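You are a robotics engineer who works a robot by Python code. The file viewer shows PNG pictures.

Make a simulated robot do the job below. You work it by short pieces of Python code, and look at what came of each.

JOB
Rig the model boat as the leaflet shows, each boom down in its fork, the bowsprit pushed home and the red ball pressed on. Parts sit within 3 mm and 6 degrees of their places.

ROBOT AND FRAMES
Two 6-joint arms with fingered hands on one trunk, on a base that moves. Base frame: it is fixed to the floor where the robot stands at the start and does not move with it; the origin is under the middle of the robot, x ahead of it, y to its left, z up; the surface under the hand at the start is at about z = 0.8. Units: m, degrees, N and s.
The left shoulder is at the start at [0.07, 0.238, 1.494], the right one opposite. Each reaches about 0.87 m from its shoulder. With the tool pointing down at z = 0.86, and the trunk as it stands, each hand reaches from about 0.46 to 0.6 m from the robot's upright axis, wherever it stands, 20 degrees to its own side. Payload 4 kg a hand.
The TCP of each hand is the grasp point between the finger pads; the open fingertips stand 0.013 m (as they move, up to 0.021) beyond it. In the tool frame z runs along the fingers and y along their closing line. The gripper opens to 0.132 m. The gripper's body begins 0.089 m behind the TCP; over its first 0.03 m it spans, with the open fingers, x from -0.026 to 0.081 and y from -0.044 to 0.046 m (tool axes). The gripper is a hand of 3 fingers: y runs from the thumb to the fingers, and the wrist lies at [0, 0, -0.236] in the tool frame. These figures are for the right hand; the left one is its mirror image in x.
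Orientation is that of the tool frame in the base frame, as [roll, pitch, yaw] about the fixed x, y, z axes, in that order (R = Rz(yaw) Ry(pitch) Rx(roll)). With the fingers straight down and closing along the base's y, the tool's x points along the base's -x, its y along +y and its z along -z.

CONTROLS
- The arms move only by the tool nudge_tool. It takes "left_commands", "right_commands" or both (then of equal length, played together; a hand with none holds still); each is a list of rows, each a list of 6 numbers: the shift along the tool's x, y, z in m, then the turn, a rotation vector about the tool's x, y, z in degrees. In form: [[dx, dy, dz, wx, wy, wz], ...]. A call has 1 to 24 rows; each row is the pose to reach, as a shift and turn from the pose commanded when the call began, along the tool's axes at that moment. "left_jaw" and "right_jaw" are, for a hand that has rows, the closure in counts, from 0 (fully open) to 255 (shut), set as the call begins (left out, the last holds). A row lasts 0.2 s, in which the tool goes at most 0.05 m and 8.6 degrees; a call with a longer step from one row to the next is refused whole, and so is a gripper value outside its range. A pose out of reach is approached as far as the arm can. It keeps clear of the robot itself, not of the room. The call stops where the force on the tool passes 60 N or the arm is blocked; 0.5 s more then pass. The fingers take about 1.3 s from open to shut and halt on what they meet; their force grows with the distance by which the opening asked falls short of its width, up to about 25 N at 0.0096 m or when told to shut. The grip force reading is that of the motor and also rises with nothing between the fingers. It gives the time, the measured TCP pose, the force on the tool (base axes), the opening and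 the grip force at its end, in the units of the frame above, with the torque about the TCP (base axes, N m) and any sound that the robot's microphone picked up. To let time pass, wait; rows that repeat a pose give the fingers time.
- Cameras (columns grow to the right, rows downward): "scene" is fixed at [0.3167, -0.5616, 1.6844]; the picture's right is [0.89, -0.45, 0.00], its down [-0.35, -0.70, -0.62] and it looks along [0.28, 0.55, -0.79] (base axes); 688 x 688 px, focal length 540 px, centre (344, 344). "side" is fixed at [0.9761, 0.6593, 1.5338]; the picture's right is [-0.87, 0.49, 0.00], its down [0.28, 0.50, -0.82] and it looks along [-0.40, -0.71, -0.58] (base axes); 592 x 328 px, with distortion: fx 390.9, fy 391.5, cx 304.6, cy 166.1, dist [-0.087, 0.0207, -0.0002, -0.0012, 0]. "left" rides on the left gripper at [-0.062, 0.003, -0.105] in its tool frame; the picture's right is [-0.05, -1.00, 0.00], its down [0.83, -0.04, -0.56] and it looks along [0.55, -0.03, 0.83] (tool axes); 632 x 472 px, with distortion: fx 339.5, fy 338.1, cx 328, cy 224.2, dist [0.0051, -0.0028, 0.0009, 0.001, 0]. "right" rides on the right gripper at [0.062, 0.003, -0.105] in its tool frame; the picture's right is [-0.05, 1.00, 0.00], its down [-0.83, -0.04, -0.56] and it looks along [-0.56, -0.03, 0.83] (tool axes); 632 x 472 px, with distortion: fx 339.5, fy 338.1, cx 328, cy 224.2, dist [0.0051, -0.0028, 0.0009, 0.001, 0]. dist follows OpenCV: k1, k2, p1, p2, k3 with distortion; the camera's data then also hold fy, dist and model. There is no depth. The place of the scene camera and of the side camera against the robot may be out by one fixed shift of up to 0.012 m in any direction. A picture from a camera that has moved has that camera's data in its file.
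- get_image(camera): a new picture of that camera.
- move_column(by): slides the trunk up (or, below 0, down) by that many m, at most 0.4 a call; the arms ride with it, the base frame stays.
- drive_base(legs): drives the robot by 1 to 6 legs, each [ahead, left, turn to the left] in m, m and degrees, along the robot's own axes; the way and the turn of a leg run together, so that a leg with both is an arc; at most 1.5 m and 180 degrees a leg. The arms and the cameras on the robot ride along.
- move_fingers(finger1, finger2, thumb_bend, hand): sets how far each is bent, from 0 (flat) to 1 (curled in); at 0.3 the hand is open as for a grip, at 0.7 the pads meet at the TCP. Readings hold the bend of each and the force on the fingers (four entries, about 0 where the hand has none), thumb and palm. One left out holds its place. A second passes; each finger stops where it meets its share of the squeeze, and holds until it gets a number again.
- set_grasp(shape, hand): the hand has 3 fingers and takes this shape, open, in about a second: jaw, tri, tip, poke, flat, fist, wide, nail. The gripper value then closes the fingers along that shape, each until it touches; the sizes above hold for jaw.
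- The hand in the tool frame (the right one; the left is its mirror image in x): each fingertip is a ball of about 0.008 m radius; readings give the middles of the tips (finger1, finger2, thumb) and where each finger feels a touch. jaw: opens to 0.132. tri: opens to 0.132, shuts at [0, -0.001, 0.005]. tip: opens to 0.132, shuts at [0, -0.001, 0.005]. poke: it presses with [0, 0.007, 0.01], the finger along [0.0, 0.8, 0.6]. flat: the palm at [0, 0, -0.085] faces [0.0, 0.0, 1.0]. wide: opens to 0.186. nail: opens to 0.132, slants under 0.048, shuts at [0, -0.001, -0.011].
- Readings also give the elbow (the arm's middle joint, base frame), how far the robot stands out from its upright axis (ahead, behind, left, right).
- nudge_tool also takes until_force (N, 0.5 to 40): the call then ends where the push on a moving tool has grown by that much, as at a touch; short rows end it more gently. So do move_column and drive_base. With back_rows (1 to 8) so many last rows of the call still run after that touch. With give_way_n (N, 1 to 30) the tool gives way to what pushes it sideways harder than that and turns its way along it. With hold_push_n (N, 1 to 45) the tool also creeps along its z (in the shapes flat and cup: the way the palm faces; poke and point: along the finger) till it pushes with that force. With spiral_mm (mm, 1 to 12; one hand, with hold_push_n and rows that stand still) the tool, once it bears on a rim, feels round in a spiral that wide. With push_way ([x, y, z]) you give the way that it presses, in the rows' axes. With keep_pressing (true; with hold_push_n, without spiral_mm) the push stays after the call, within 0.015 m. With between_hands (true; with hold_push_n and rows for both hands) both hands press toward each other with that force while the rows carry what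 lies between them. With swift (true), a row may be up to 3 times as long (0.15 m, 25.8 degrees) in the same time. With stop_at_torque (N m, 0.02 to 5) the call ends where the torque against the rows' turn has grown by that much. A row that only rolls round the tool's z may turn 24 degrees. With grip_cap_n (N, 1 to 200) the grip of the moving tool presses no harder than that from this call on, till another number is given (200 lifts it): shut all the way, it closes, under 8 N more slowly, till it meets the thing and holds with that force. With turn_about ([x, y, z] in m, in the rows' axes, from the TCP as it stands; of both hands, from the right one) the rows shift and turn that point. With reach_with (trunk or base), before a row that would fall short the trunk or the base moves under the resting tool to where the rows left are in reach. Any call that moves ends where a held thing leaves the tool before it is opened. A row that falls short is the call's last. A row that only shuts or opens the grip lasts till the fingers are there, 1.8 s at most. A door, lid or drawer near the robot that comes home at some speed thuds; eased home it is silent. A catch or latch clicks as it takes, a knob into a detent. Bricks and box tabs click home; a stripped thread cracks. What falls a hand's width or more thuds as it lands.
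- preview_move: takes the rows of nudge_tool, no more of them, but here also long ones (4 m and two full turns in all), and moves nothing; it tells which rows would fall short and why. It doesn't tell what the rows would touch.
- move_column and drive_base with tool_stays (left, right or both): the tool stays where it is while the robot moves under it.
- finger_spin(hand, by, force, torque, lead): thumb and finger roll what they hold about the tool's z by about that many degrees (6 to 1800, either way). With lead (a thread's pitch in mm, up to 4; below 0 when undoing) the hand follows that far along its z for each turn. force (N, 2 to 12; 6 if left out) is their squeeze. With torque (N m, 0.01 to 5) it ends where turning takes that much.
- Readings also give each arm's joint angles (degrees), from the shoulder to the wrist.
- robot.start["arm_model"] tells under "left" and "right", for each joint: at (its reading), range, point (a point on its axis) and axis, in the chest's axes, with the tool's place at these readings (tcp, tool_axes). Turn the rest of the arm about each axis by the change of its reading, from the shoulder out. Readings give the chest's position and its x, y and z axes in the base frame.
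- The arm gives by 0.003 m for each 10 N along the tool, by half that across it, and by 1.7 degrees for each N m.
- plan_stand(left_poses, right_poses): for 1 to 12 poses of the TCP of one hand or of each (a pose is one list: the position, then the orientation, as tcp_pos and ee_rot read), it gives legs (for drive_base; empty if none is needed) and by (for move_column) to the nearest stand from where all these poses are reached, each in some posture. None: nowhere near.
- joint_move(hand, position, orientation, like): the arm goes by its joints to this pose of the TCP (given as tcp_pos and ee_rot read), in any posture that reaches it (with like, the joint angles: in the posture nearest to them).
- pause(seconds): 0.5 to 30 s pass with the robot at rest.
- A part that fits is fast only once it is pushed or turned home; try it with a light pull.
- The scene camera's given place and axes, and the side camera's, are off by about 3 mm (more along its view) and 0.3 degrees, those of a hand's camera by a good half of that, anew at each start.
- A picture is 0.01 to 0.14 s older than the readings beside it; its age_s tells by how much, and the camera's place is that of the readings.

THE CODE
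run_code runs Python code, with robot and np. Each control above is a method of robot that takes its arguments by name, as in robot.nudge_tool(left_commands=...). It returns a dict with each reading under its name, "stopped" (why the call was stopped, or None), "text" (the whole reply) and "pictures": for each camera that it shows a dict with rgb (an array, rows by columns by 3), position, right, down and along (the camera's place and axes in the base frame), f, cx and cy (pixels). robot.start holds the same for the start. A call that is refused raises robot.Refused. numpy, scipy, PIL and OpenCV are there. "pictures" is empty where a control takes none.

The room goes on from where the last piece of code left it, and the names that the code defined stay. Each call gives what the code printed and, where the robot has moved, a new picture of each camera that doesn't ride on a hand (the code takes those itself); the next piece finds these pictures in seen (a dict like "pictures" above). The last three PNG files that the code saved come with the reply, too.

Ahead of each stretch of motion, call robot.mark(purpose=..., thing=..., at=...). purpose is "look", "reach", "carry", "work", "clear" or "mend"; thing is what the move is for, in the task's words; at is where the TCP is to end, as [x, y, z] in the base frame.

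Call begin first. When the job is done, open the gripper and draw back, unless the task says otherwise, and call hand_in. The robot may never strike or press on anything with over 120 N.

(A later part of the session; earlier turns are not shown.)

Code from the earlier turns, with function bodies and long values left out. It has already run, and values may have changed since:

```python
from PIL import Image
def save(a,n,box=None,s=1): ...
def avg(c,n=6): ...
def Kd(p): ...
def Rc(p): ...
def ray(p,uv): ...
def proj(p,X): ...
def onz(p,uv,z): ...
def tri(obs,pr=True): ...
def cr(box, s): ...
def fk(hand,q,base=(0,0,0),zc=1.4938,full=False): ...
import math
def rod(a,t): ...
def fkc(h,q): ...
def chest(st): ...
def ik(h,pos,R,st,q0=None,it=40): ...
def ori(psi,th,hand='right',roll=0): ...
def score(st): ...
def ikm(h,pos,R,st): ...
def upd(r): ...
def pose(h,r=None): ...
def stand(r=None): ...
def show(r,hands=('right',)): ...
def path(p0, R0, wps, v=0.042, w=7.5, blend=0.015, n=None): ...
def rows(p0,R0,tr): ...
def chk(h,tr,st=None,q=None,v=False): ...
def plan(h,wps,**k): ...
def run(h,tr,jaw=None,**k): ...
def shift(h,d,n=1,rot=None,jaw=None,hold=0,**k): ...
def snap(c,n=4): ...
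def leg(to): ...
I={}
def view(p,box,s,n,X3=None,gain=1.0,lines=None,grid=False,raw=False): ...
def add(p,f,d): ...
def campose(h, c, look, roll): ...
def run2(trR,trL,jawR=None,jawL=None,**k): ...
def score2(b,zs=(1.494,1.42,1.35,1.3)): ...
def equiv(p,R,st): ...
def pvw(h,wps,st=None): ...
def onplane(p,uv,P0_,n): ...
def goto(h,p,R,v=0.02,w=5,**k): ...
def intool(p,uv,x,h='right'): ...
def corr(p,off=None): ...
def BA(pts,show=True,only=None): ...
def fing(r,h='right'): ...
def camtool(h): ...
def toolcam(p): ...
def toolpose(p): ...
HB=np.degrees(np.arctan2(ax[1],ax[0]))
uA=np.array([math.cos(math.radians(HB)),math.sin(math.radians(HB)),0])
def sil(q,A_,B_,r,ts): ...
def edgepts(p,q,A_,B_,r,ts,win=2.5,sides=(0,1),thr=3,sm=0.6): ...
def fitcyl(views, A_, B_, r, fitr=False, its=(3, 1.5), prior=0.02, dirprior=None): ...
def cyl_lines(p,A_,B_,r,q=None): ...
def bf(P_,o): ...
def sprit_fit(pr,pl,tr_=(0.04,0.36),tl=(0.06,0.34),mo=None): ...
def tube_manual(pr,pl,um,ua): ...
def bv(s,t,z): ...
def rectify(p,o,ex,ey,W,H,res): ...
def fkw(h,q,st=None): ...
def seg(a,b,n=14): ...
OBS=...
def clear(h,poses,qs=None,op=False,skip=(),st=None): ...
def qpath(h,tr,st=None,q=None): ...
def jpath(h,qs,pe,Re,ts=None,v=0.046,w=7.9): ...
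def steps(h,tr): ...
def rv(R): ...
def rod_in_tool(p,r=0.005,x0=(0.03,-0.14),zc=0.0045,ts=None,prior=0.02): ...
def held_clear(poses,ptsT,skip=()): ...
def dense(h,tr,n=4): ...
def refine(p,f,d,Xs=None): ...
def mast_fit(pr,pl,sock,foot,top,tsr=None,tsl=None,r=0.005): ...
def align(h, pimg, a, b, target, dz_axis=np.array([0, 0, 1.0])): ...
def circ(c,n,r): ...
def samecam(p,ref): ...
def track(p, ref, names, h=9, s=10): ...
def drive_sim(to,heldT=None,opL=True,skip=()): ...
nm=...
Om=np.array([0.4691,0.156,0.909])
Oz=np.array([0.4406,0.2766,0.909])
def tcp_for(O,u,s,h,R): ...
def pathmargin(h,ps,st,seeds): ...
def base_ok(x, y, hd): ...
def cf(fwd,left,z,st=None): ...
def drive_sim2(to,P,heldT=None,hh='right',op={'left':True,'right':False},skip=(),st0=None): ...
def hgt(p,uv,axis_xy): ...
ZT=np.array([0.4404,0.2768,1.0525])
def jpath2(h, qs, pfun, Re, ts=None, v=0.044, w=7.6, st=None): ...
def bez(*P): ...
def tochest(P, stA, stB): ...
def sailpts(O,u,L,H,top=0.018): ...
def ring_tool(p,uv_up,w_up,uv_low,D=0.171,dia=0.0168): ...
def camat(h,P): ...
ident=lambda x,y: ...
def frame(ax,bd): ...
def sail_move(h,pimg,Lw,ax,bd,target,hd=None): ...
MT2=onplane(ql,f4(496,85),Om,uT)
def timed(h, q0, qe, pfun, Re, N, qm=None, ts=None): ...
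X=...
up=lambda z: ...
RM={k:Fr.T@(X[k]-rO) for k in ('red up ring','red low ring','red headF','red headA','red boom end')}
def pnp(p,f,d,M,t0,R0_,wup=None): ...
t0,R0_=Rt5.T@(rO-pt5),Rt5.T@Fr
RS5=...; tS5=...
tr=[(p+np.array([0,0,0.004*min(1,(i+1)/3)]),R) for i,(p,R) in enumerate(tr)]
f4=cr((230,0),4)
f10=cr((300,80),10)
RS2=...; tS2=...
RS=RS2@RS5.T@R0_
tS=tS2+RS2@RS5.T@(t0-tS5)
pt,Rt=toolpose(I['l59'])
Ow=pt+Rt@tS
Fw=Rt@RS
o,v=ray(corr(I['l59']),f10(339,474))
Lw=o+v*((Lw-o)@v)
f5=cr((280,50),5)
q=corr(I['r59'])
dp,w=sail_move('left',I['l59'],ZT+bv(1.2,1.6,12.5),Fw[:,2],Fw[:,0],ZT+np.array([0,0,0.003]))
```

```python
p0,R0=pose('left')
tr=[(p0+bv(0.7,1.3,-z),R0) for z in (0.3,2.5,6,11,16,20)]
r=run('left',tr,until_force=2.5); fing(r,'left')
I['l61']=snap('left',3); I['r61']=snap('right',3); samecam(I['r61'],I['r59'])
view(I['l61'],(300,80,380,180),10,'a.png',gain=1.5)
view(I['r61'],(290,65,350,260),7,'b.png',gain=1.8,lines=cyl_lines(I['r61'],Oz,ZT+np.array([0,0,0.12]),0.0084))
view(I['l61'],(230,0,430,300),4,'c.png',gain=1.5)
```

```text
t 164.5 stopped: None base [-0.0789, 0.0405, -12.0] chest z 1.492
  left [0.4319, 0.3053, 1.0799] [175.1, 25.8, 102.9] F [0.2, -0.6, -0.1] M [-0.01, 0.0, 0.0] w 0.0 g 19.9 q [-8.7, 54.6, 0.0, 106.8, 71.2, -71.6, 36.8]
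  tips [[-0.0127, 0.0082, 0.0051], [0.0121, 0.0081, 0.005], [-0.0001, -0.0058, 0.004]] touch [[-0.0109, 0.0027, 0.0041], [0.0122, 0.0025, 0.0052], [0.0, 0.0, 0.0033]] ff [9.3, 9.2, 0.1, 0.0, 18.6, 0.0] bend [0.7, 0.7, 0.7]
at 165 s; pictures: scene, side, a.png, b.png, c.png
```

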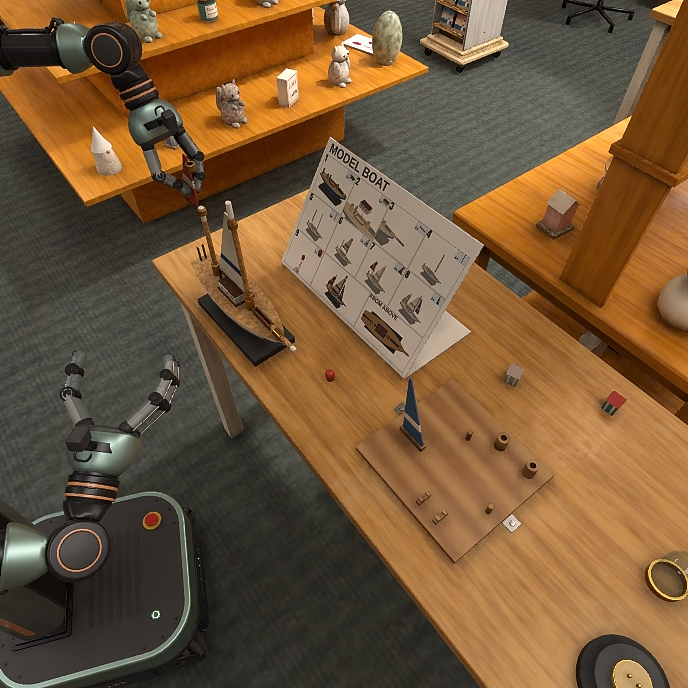

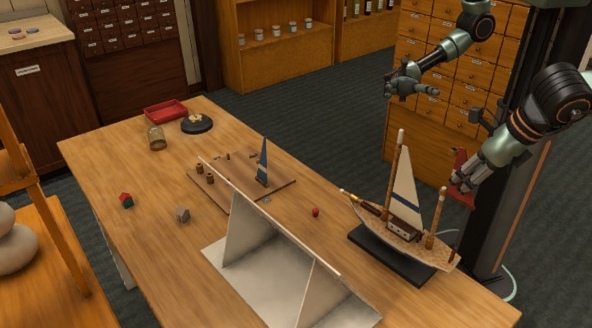

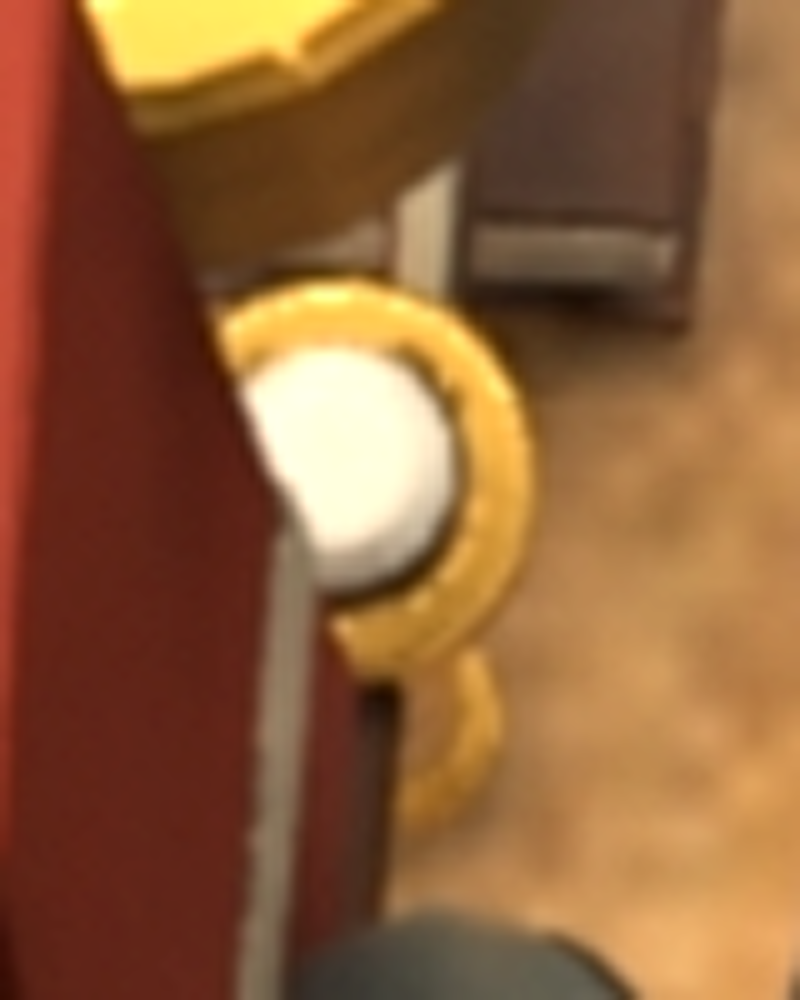

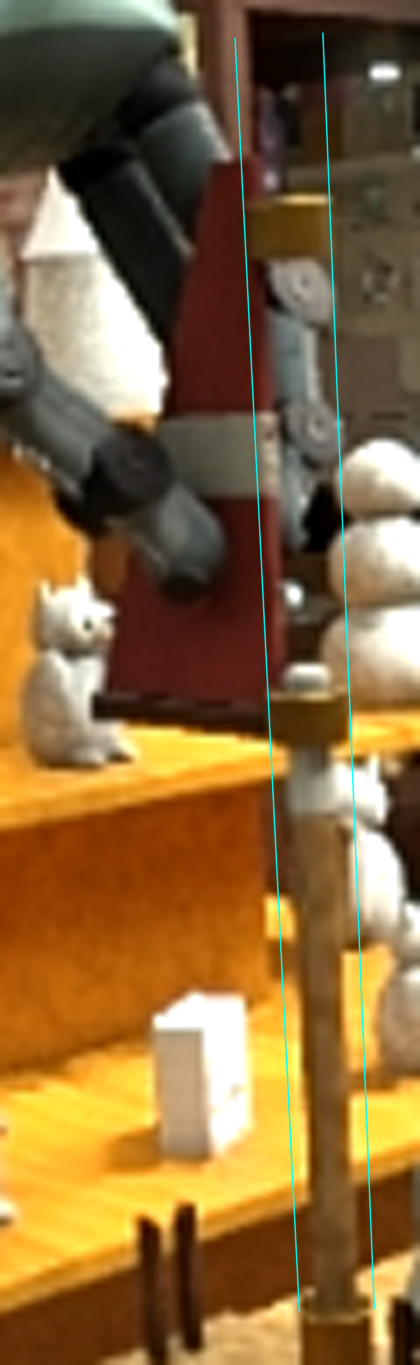

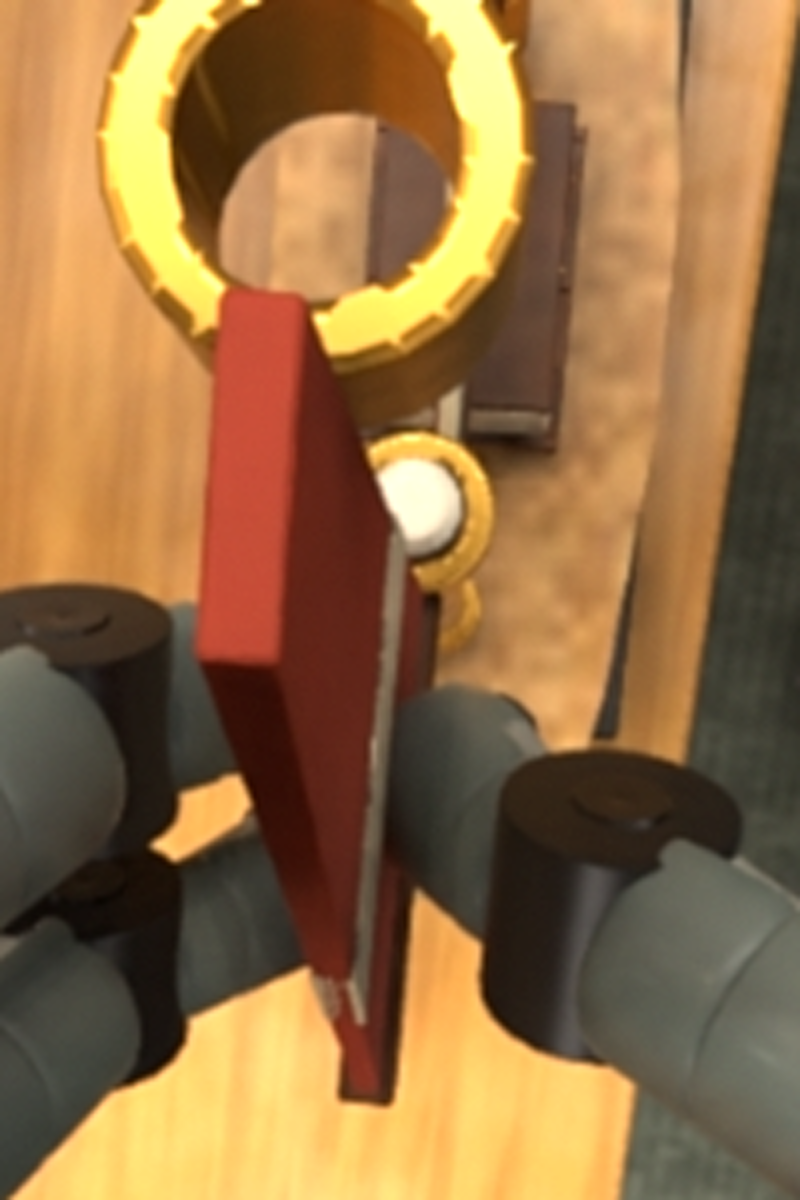

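```python
p0,R0=pose('left')
tr=[(p0+bv(0,0,-z),R0) for z in (5,15,28,42,56,67,73,76)]
r=run('left',tr); fing(r,'left')
I['l62']=snap('left',3); I['r62']=snap('right',3); samecam(I['r62'],I['r59'])
view(I['r62'],(290,120,360,280),8,'b.png',gain=1.8,lines=cyl_lines(I['r62'],Oz,ZT+np.array([0,0,0.04]),0.0084))
view(I['l62'],(230,0,430,300),4,'c.png',gain=1.5)
```

```text
t 166.4 stopped: None base [-0.0789, 0.0405, -12.0] chest z 1.492
  left [0.4329, 0.3038, 1.0022] [175.2, 25.9, 102.7] F [1.1, 0.2, 0.0] M [-0.01, -0.02, 0.01] w 0.0 g 20.5 q [-7.3, 41.9, 0.0, 96.5, 62.3, -71.2, 26.3]
  tips [[-0.0127, 0.0082, 0.0051], [0.0121, 0.0081, 0.005], [-0.0001, -0.0058, 0.004]] touch [[-0.0124, 0.0028, 0.0043], [0.0125, 0.0031, 0.0053], [-0.0001, -0.0003, 0.0042]] ff [9.4, 9.2, 0.0, 0.1, 18.4, 0.0] bend [0.7, 0.7, 0.7]
at 166 s; pictures: scene, side, b.png, c.png
```

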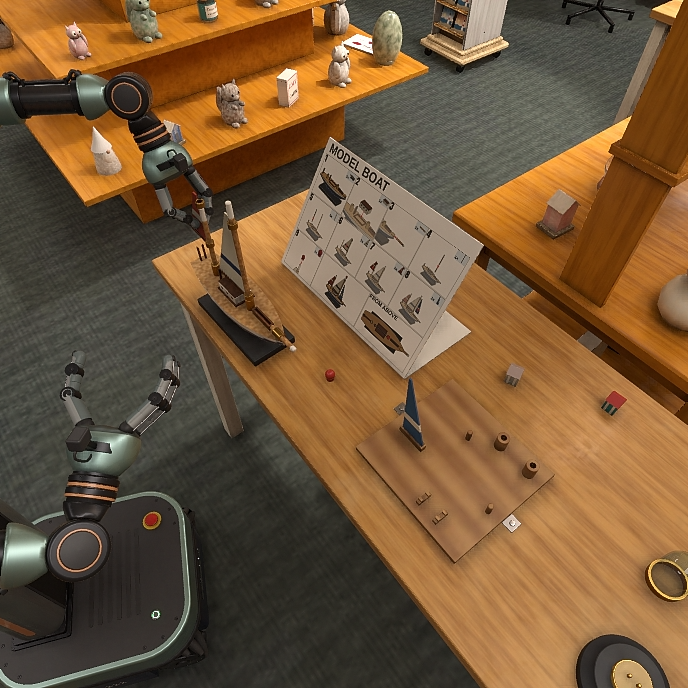

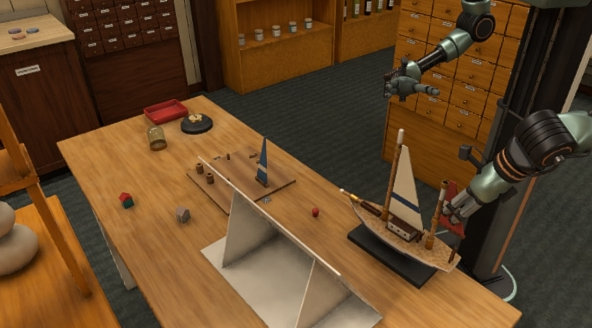

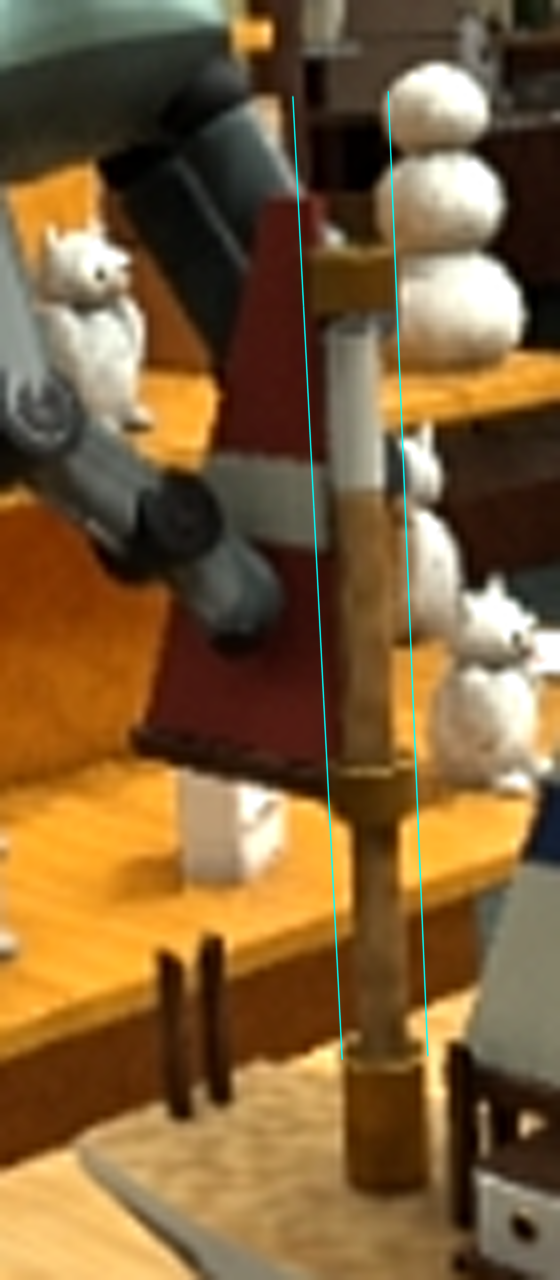

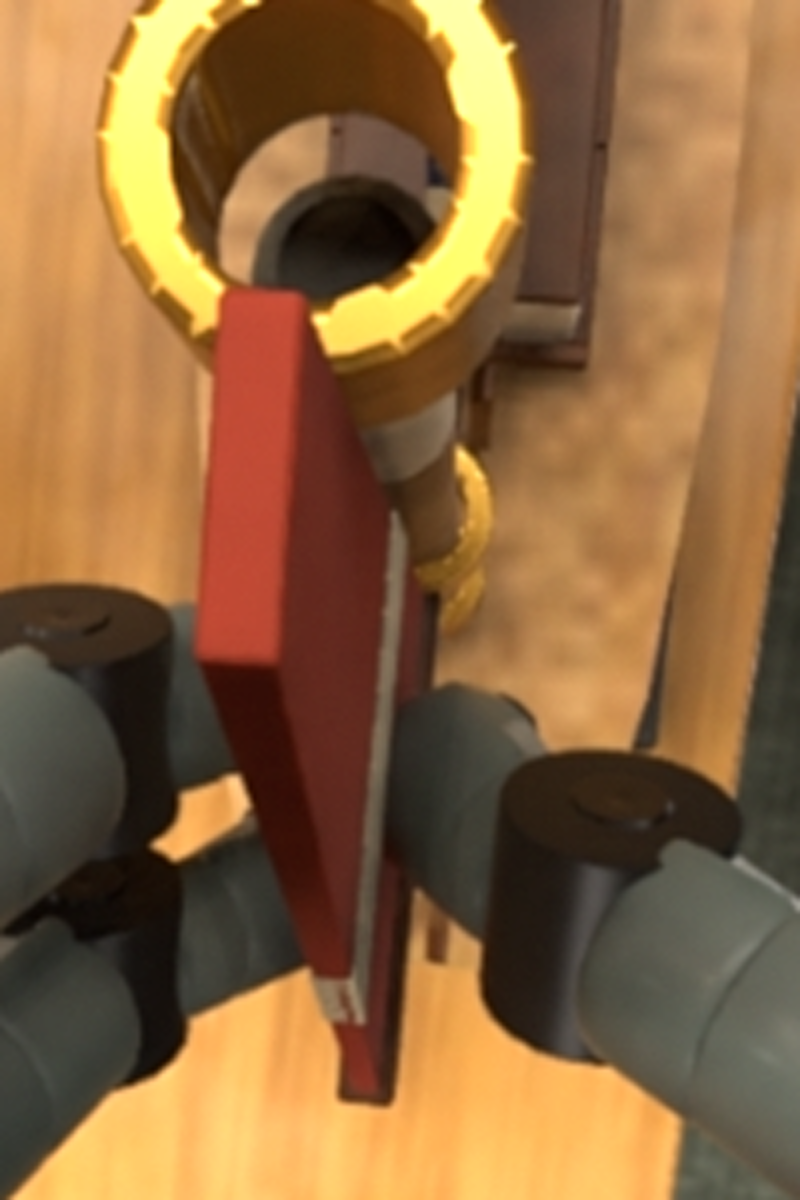

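```python
refine(I['l62'],f4,{'roofAN':(580,304),'frame4':(586,366),'ZTs':(350,277),'sock miz':(428,566)})
pt,Rt=toolpose(I['l62']); Ow=pt+Rt@tS; Fw=Rt@RS; print('ring bottom',bf(Ow,Oz),'axis',bf(Fw[:,2]*0.1,np.zeros(3)),'boom at fork',bf(Ow+Fw[:,0]*0.057,Oz),'fork mid',bf((X['forkA1']+X['forkA2'])/2,Oz))
view(I['l62'],(290,190,380,290),10,'a.png',[X['forkA1'],X['forkA2'],np.r_[X['forkA2'][:2],0.882],np.r_[X['forkA1'][:2],0.882]],gain=1.5)
```

```text
refine left [0.09 2.34 0.36] [ 0.23 -0.09 -0.12] res [-0.2 -0.4 -0.2 -0.8  0.1  0.1  0.1  1.1]
ring bottom [ 0.   -0.28 51.39] axis [  0.16   0.03 100.  ] boom at fork [57.    0.18 51.29] fork mid [55.91  0.11 10.12]
at 166 s; pictures: a.png
```

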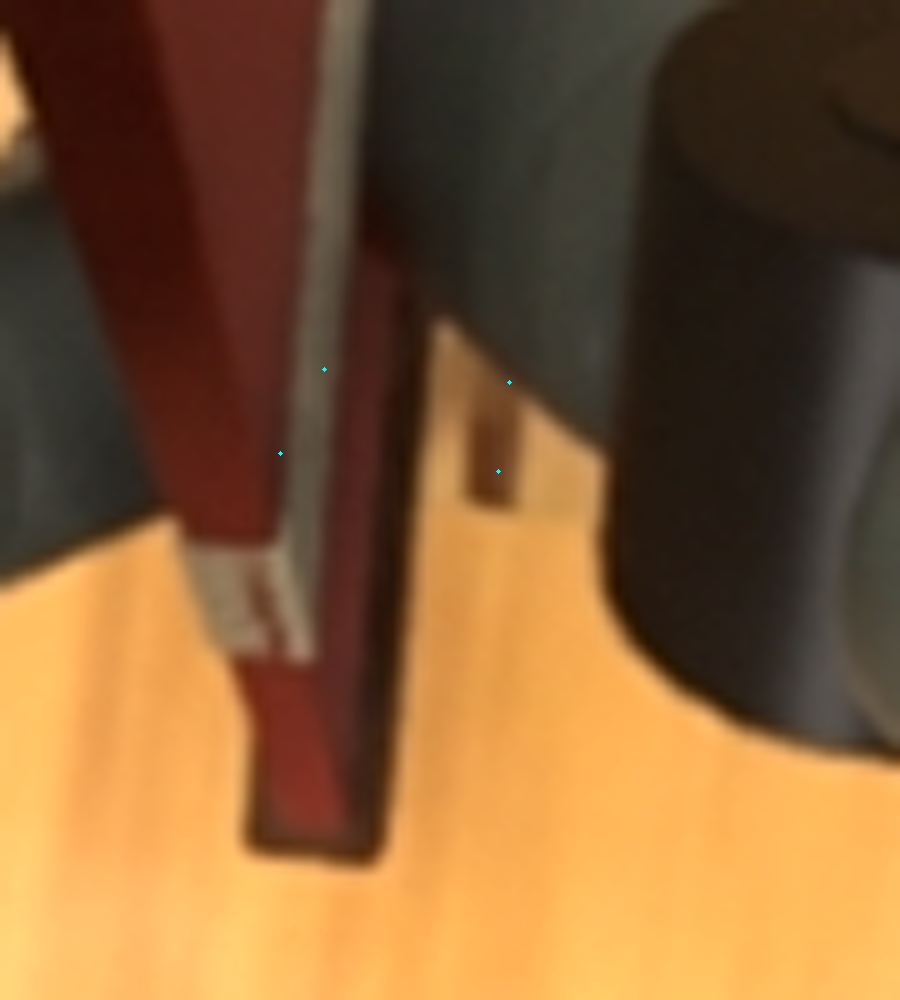

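```python
p0,R0=pose('left')
tr=[(p0+bv(0,0.1,-z),R0) for z in (2,6,11,16,21,26,31,36,41,45,49,51.5,53.5)]
r=run('left',tr,until_force=2.5); fing(r,'left')
I['l63']=snap('left',3); I['r63']=snap('right',3); I['d63']=snap('side',4); samecam(I['r63'],I['r59'])
view(I['r63'],(290,150,370,280),9,'a.png',gain=2.0)
view(I['l63'],(230,0,430,300),4,'b.png',gain=1.5)
view(I['d63'],(400,180,490,280),10,'c.png',gain=1.4)
```

```text
t 169.6 stopped: stopped in row 13 (left hand): the force on the tool changed by as much as was asked; the commanded pose now lies on the row's line, as far along as the tool got base [-0.0789, 0.0405, -12.0] chest z 1.4919
  left [0.4316, 0.3049, 0.9529] [175.2, 25.6, 102.9] F [0.4, 1.0, 1.1] M [0.02, 0.03, 0.02] w 0.0 g 20.5 q [-5.5, 35.7, 0.0, 87.9, 58.7, -68.8, 18.9]
  tips [[-0.0127, 0.0082, 0.0051], [0.0121, 0.0081, 0.005], [-0.0001, -0.0058, 0.004]] touch [[-0.0123, 0.0024, 0.0052], [0.0121, 0.0027, 0.005], [0.0006, 0.0004, 0.0042]] ff [10.1, 9.8, 0.1, 0.0, 20.1, 0.0] bend [0.7, 0.7, 0.7]
at 170 s; pictures: scene, side, a.png, b.png, c.png
```

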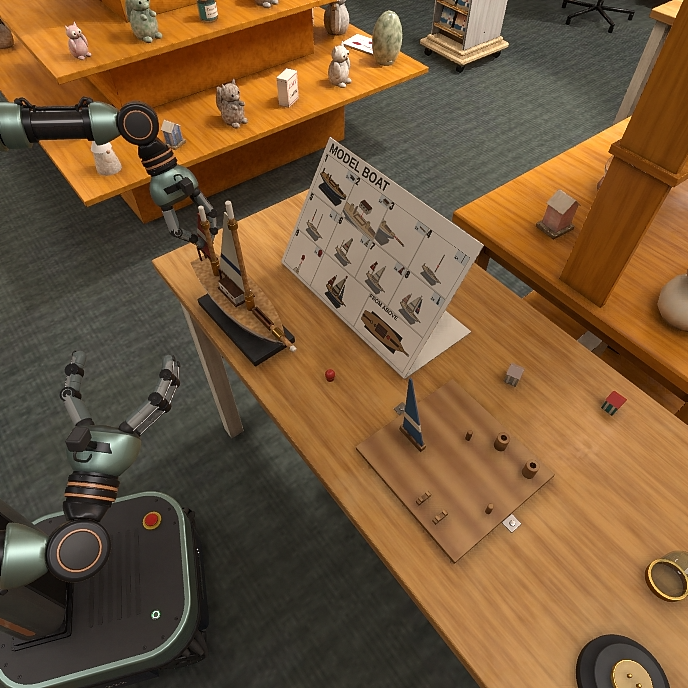

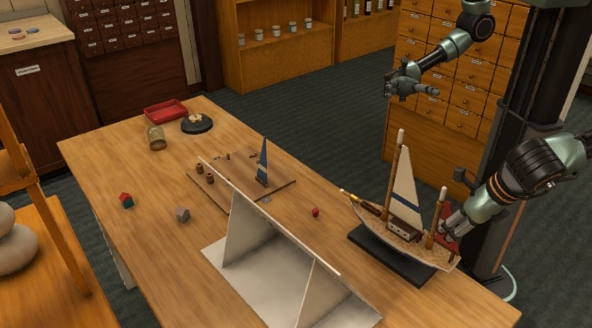

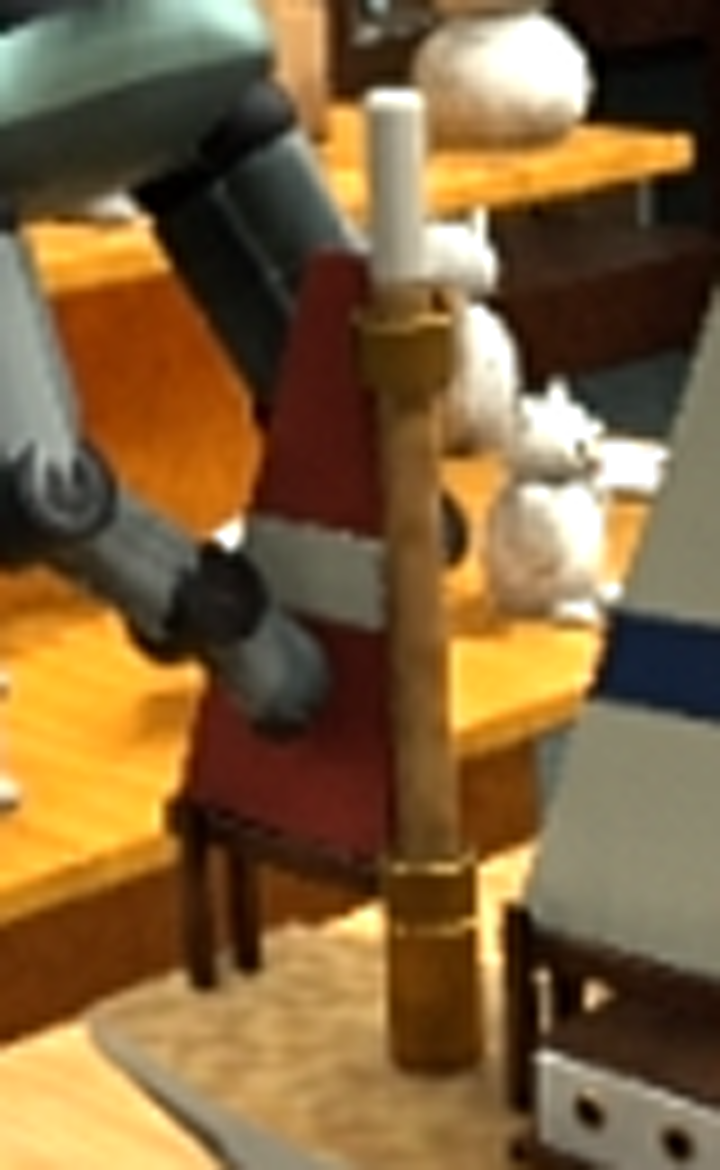

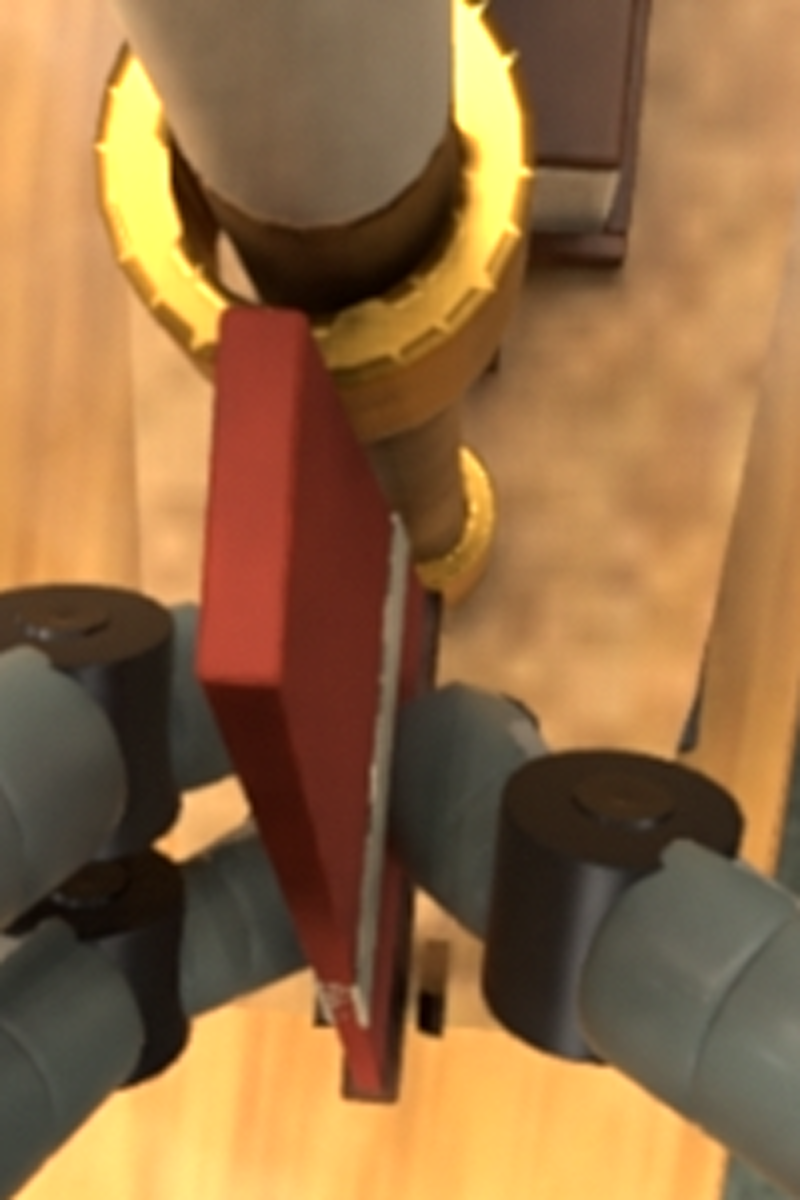

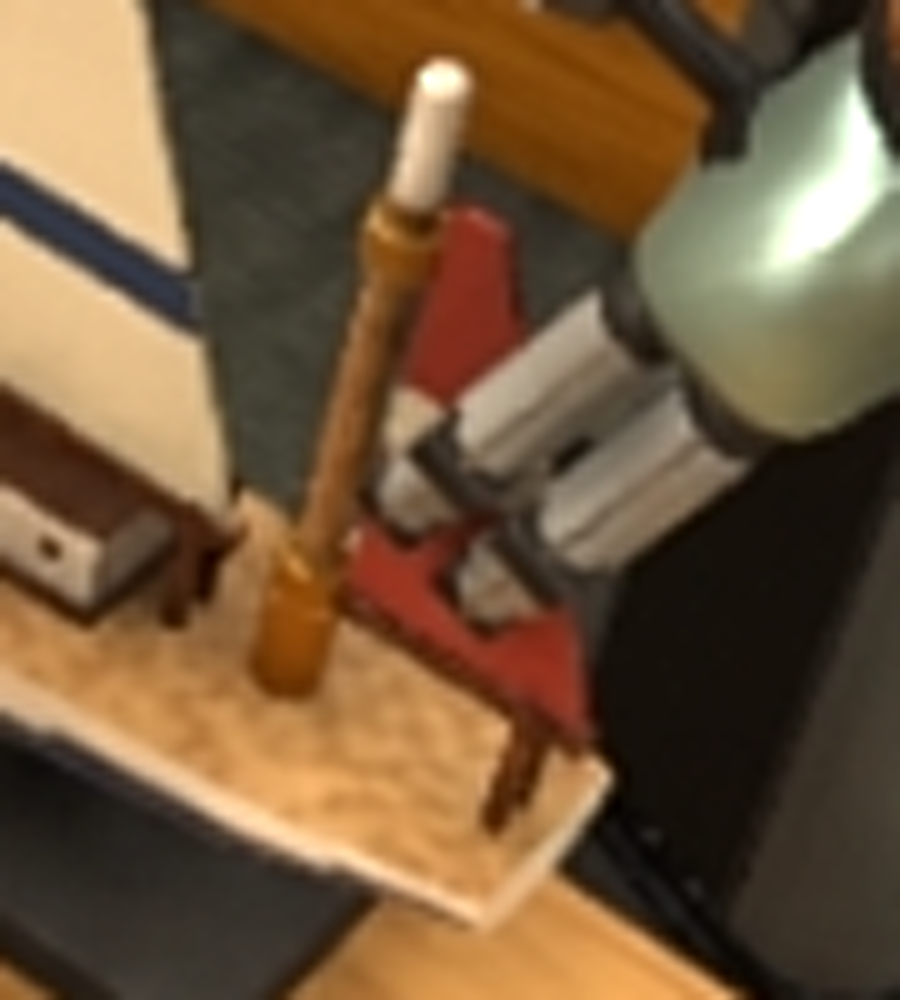

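```python
OBS['red']=sailpts(Oz,uA,0.067,0.115)
A1=view(I['r57'],(255,200,325,320),8,None,gain=1.8); A2=view(I['r54'],(260,200,330,320),8,None,gain=1.8); A3=view(I['l43'],(230,230,300,350),8,None,gain=1.4)
Image.fromarray(np.hstack([A1,A2,A3])).save('a.png')
A1=view(I['r34'],(85,205,125,245),16,None,gain=1.8); A2=view(I['r57'],(182,270,222,310),16,None,gain=1.8); A3=view(I['l41'],(390,285,430,325),16,None,gain=1.4)
Image.fromarray(np.hstack([A1,A2,A3])).save('b.png')
view(I['l54'],(300,265,380,472),5,'c.png',gain=1.5)
```

```text
at 170 s; pictures: a.png, b.png, c.png
```

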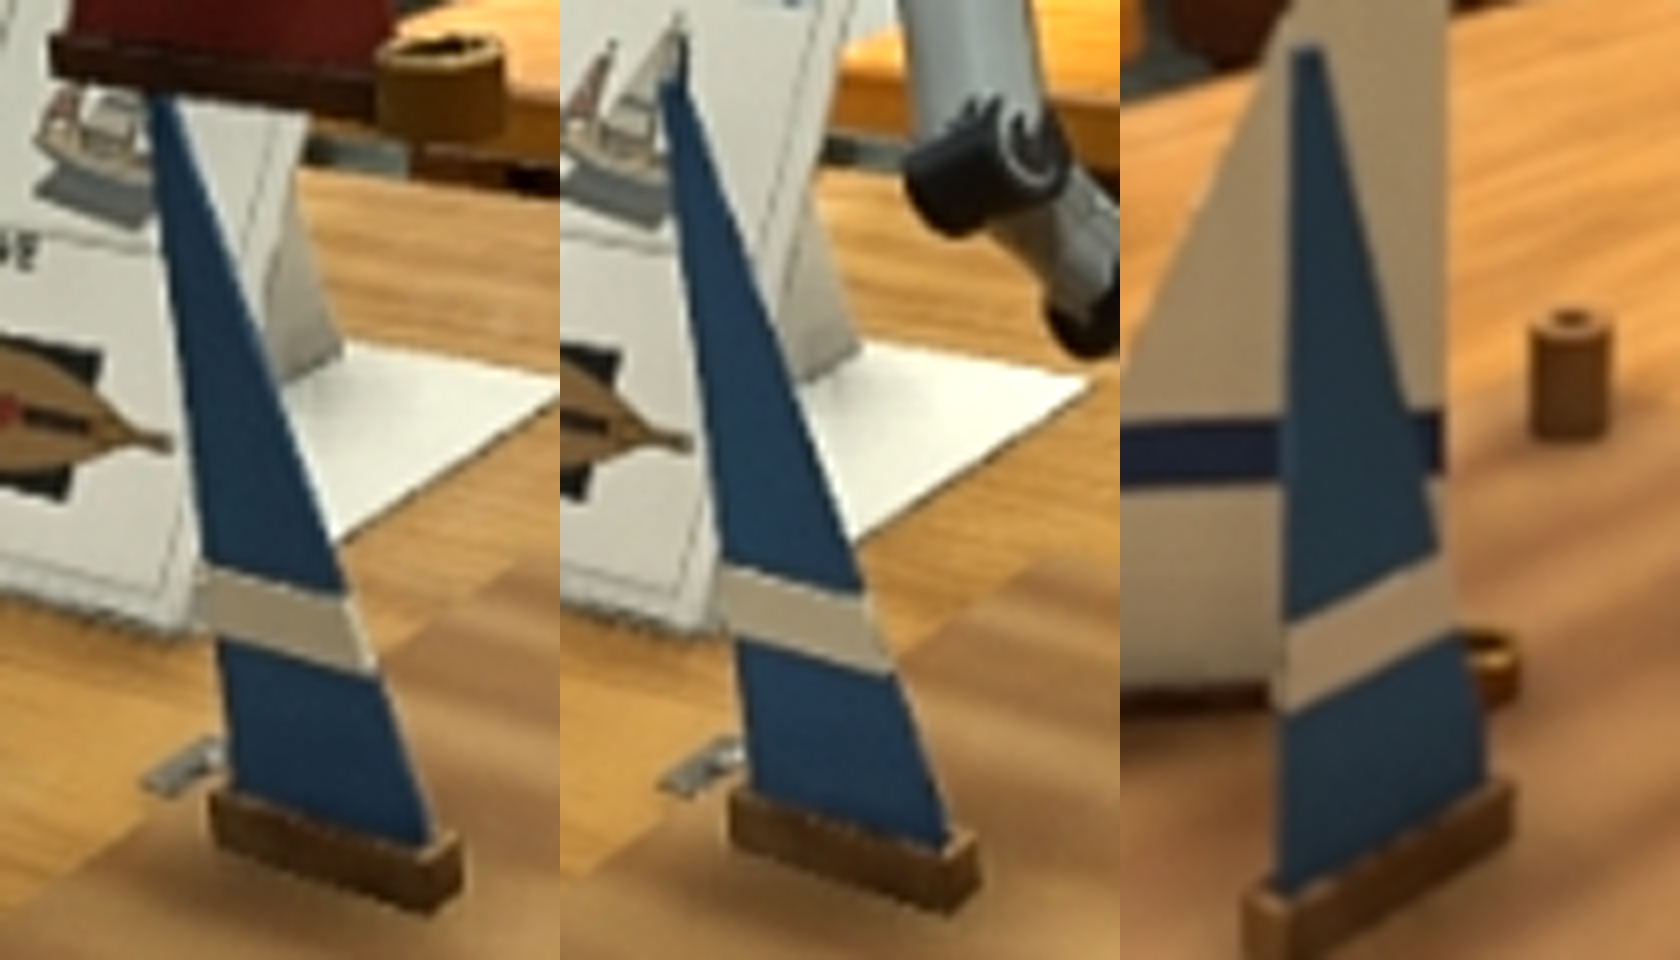

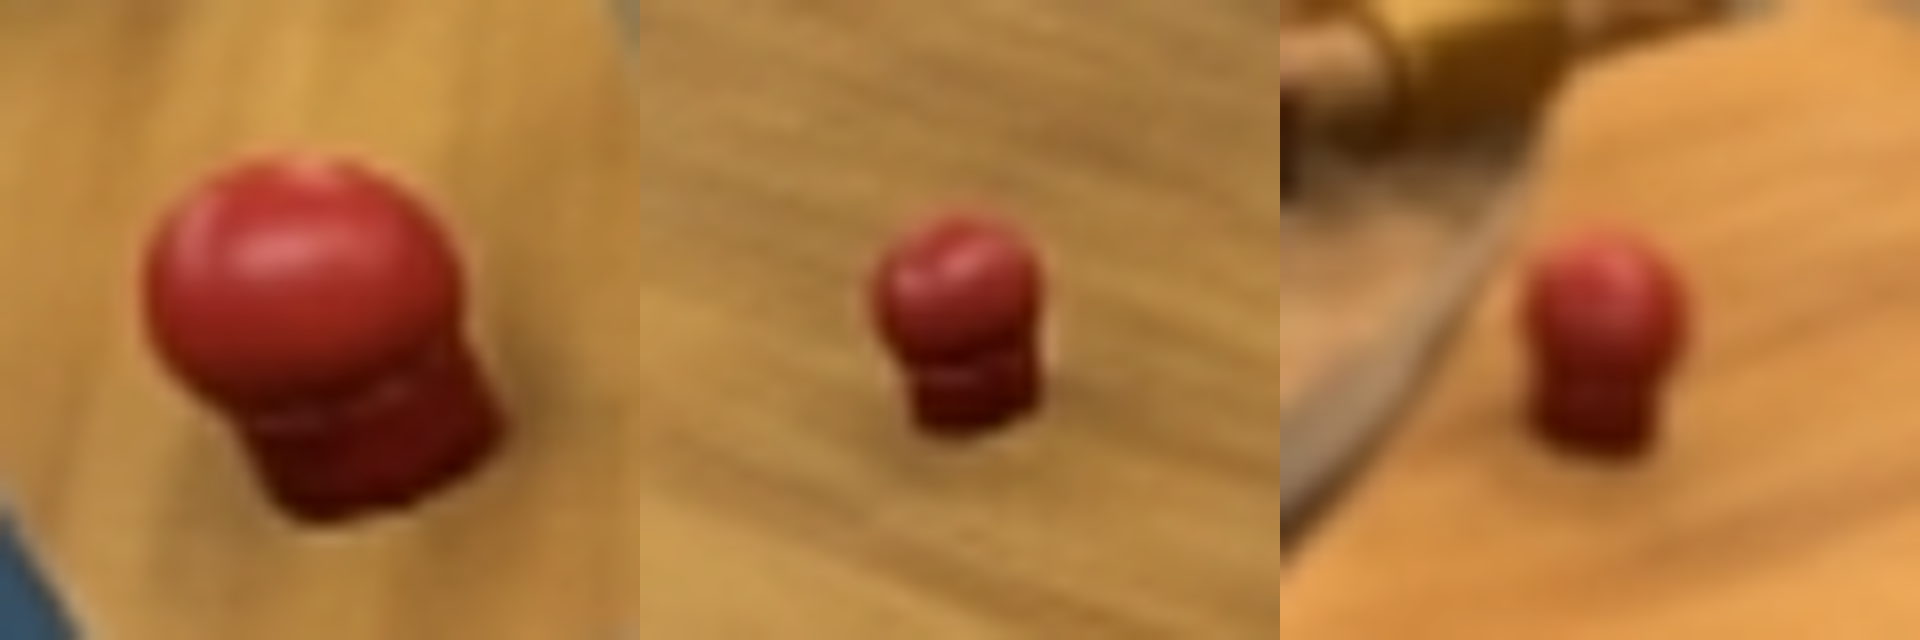

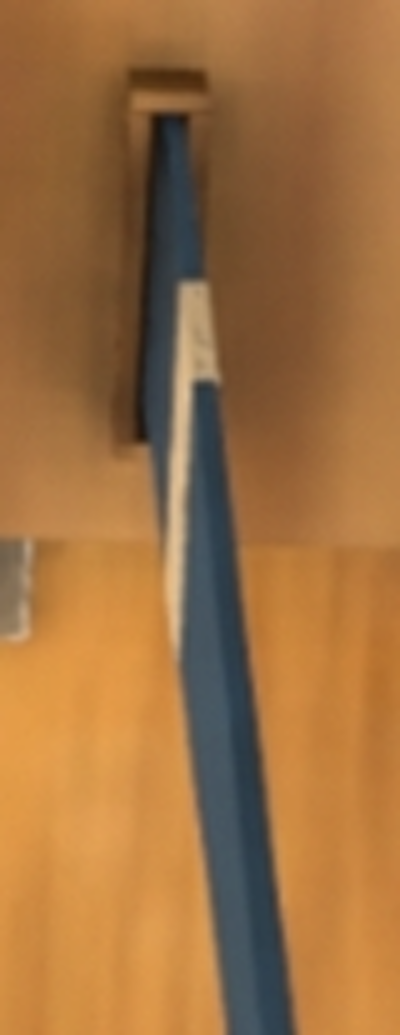

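```python
f8a=cr((260,200),8); f8b=cr((230,230),8); qa,qb=corr(I['r54']),corr(I['l43'])
fa=lambda x,y:f8a(x-560,y); fb=lambda x,y:f8b(x-1120,y)
J={}
for k,ua,ub in [('aft at holder',(752,788),(1285,888)),('fore at holder',(945,848),(1487,778)),('stripe aft bot',(733,640),(1288,712)),('stripe fore bot',(888,676),(1457,632)),('stripe aft top',(722,565),(1290,628)),('stripe fore top',(858,594),(1440,555)),('top',(676,88),(1308,48))]:
    J[k],res=tri([(qa,fa(*ua)),(qb,fb(*ub))]); print(k,J[k],res)
jH=100.9; ju=np.array([math.cos(math.radians(jH)),math.sin(math.radians(jH)),0]); jn=np.cross(ju,[0,0,1])
for k in J: v=J[k]-J['aft at holder']; print(k,round(v@ju*1000,1),round(v@jn*1000,1),round((J[k][2]-0.809)*1000,1))
q=corr(I['r34']); f=cr((85,205),16); o,v=ray(q,f(302,290)); d=(X['ball']-o)@v
r1=ray(q,f(300,158))[1]; r2=ray(q,f(142,290))[1]; r3=ray(q,f(464,290))[1]; print('ball dia',d*np.linalg.norm(r2-r3),2*d*np.linalg.norm(r1-v),X['ball'])
q=corr(I['l41']); f=cr((390,285),16); 
for nme,u in [('top',(1607-1280,232)),('centre',(1606-1280,314)),('collar top',(1597-1280,385)),('bottom centre',(1592-1280,432))]: print(nme,hgt(I['l41'],f(*u),X['ball'][:2]))
print('collar dia',(1658-1527)/16/q['f']*((X['ball']-q['position'])@q['along']),'ball',(1690-1522)/16/q['f']*((X['ball']-q['position'])@q['along']))
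```

```text
aft at holder [ 0.6243 -0.1806  0.824 ] [[0.1, -0.3], [0.1, 0.4]]
fore at holder [ 0.6343 -0.2292  0.8228] [[0.0, -0.1], [0.1, 0.1]]
stripe aft bot [ 0.6232 -0.1808  0.8591] [[0.1, -0.2], [0.1, 0.2]]
stripe fore bot [ 0.6309 -0.2196  0.859 ] [[-0.1, 0.4], [-0.2, -0.4]]
stripe aft top [ 0.6223 -0.1806  0.876 ] [[-0.0, 0.1], [-0.0, -0.1]]
stripe fore top [ 0.6292 -0.2148  0.8765] [[-0.1, 0.3], [-0.1, -0.3]]
top [ 0.6208 -0.184   0.9787] [[0.0, -0.0], [0.0, 0.0]]
aft at holder 0.0 0.0 15.0
fore at holder -49.7 0.6 13.8
stripe aft bot 0.0 -1.2 50.1
stripe fore bot -39.6 -0.9 50.0
stripe aft top 0.4 -2.0 67.0
stripe fore top -34.5 -1.7 67.5
top -2.7 -4.1 169.7
ball dia 0.019154504699124483 0.018895150516439783 [ 0.5592 -0.0151  0.8144]
top 0.8249943710437833
centre 0.8147603912534792
collar top 0.8056579318970893
bottom centre 0.7996177091073
collar dia 0.01513977072340947 ball 0.019415889172006037
at 170 s; pictures: none, as the robot has not moved
```

```python
jO=np.array([0.6262,-0.1803,0.809]); Oj=Om-uA*0.0178; Oj[2]=0.881
TH3=28; SC3,HC3=-0.018,0.058
Rj=ori(HB-5,TH3); pj=tcp_for(Oj,uA,SC3,HC3,Rj); RS_=[[0,10,0,80,90,-60,0],[0,60,0,90,70,-80,40]]
ball=np.array([0.5592,-0.0151,0.8147])
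res=[]
for hd in (30,40,50,60):
  for x in (-0.15,-0.08,-0.01,0.06):
    for y in (-0.2,-0.12,-0.04,0.04,0.12):
        st=(x,y,hd,1.492)
        a=pathmargin('right',[(pj+np.array([0,0,0.06]),Rj),(pj,Rj)],st,RS_[:1])
        if a[0]<8: continue
        for th in (70,):
            best=(-99,)
            for rel in (20,40,60,80,100):
                R=ori(hd+rel,th); b=pathmargin('right',[(MT2+np.array([0,0,0.04]),R),(MT2+np.array([0,0,0.01]),R)],st,RS_)
                if b[0]>best[0]: best=(round(b[0]),rel,b[1].tolist())
            bp=(-99,)
            for rel in (0,20,40,60,80):
                R=ori(hd+rel,th); b=pathmargin('right',[(ball+np.array([0,0,0.08]),R),(ball,R)],st,RS_)
                if b[0]>bp[0]: bp=(round(b[0]),rel,b[2].tolist())
            res.append((min(a[0],best[0],bp[0]),st[:3],round(a[0]),a[2].tolist(),best,bp))
res.sort(key=lambda a:-a[0]); [print(a[1:]) for a in res[:10]]
Rk=ori(jH-5,TH3); pk=tcp_for(jO,ju,SC3,HC3,Rk); res=[]
for hd in (20,30,40,50):
  for x in (0.03,0.1,0.17):
    for y in (-0.45,-0.38,-0.31,-0.24,-0.17,-0.1):
        if not base_ok(x,y,hd): continue
        a=pathmargin('right',[(pk-Rk[:,2]*0.09,Rk),(pk,Rk),(pk+np.array([0,0,0.1]),Rk)],(x,y,hd,1.492),RS_[:1])
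        if a[0]>8: res.append((round(a[0]),x,y,hd,a[1].tolist()))
res.sort(key=lambda a:-a[0]); [print(a) for a in res[:12]]
```

```text
((-0.08, -0.04, 60), 26, [-19.0, 40.0, 0.0, 68.0, 130.0, -47.0, -23.0], (29, 60, [1.0, 63.0, 0.0, 112.0, 78.0, -86.0, 50.0]), (28, 20, [-9.0, 38.0, 0.0, 53.0, 72.0, -42.0, 27.0]))
((-0.08, 0.04, 50), 37, [-13.0, 38.0, 0.0, 64.0, 121.0, -57.0, -22.0], (24, 60, [3.0, 56.0, 0.0, 116.0, 72.0, -91.0, 54.0]), (28, 20, [-5.0, 36.0, 0.0, 53.0, 66.0, -43.0, 31.0]))
((-0.08, 0.12, 40), 32, [-5.0, 36.0, 0.0, 57.0, 112.0, -68.0, -24.0], (21, 40, [2.0, 52.0, 0.0, 123.0, 62.0, -92.0, 78.0]), (29, 0, [-3.0, 32.0, 0.0, 56.0, 49.0, -41.0, 63.0]))
((-0.01, -0.04, 60), 26, [-29.0, 37.0, 0.0, 82.0, 128.0, -38.0, -22.0], (20, 60, [-3.0, 61.0, 0.0, 124.0, 74.0, -85.0, 61.0]), (33, 40, [-18.0, 38.0, 0.0, 65.0, 71.0, -45.0, 15.0]))
((-0.08, 0.12, 50), 17, [-20.0, 44.0, 0.0, 60.0, 133.0, -61.0, -32.0], (27, 100, [-8.0, 77.0, 0.0, 110.0, 95.0, -84.0, 8.0]), (22, 20, [-11.0, 41.0, 0.0, 47.0, 82.0, -42.0, 17.0]))
((-0.01, 0.04, 50), 32, [-25.0, 36.0, 0.0, 79.0, 121.0, -48.0, -22.0], (15, 60, [-3.0, 56.0, 0.0, 129.0, 69.0, -90.0, 65.0]), (35, 40, [-15.0, 36.0, 0.0, 64.0, 68.0, -47.0, 17.0]))
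((-0.01, 0.12, 40), 38, [-19.0, 36.0, 0.0, 74.0, 115.0, -59.0, -22.0], (13, 60, [-4.0, 53.0, 0.0, 131.0, 67.0, -92.0, 66.0]), (36, 40, [-10.0, 35.0, 0.0, 61.0, 65.0, -49.0, 17.0]))
((-0.08, -0.12, 60), 34, [-8.0, 32.0, 0.0, 66.0, 114.0, -46.0, -13.0], (12, 40, [17.0, 36.0, 0.0, 108.0, 50.0, -103.0, 66.0]), (29, 0, [-3.0, 31.0, 0.0, 57.0, 46.0, -41.0, 65.0]))
((-0.15, -0.04, 60), 22, [-4.0, 40.0, 0.0, 47.0, 126.0, -59.0, -25.0], (35, 20, [-1.0, 67.0, 0.0, 109.0, 69.0, -77.0, 88.0]), (10, 0, [5.0, 38.0, 0.0, 35.0, 70.0, -39.0, 37.0]))
((-0.08, -0.2, 50), 23, [17.0, 15.0, 0.0, 48.0, 87.0, -53.0, -10.0], (9, 40, [36.0, 0.0, 0.0, 86.0, 14.0, -106.0, 55.0]), (13, 0, [22.0, 13.0, 0.0, 38.0, 20.0, -42.0, 74.0]))
(33, 0.17, -0.24, 40, [-22.0, 35.0, 0.0, 68.0, 121.0, -59.0, -31.0])
(31, 0.17, -0.17, 40, [-26.0, 40.0, 0.0, 61.0, 130.0, -65.0, -40.0])
(27, 0.17, -0.17, 30, [-12.0, 34.0, 0.0, 59.0, 111.0, -71.0, -32.0])
(27, 0.17, -0.38, 50, [-23.0, 29.0, 0.0, 76.0, 116.0, -46.0, -23.0])
(27, 0.17, -0.31, 50, [-30.0, 35.0, 0.0, 74.0, 130.0, -49.0, -33.0])
(26, 0.17, -0.24, 30, [-10.0, 28.0, 0.0, 65.0, 102.0, -67.0, -24.0])
(26, 0.17, -0.31, 40, [-17.0, 29.0, 0.0, 72.0, 109.0, -56.0, -23.0])
(23, 0.1, -0.31, 50, [-18.0, 37.0, 0.0, 60.0, 128.0, -57.0, -32.0])
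(22, 0.17, -0.24, 50, [-35.0, 40.0, 0.0, 69.0, 142.0, -55.0, -43.0])
(21, 0.17, -0.45, 50, [-15.0, 22.0, 0.0, 75.0, 102.0, -46.0, -14.0])
(20, 0.1, -0.38, 50, [-12.0, 32.0, 0.0, 62.0, 117.0, -54.0, -24.0])
(20, 0.1, -0.24, 50, [-22.0, 41.0, 0.0, 53.0, 137.0, -64.0, -40.0])
at 170 s; pictures: none, as the robot has not moved
```

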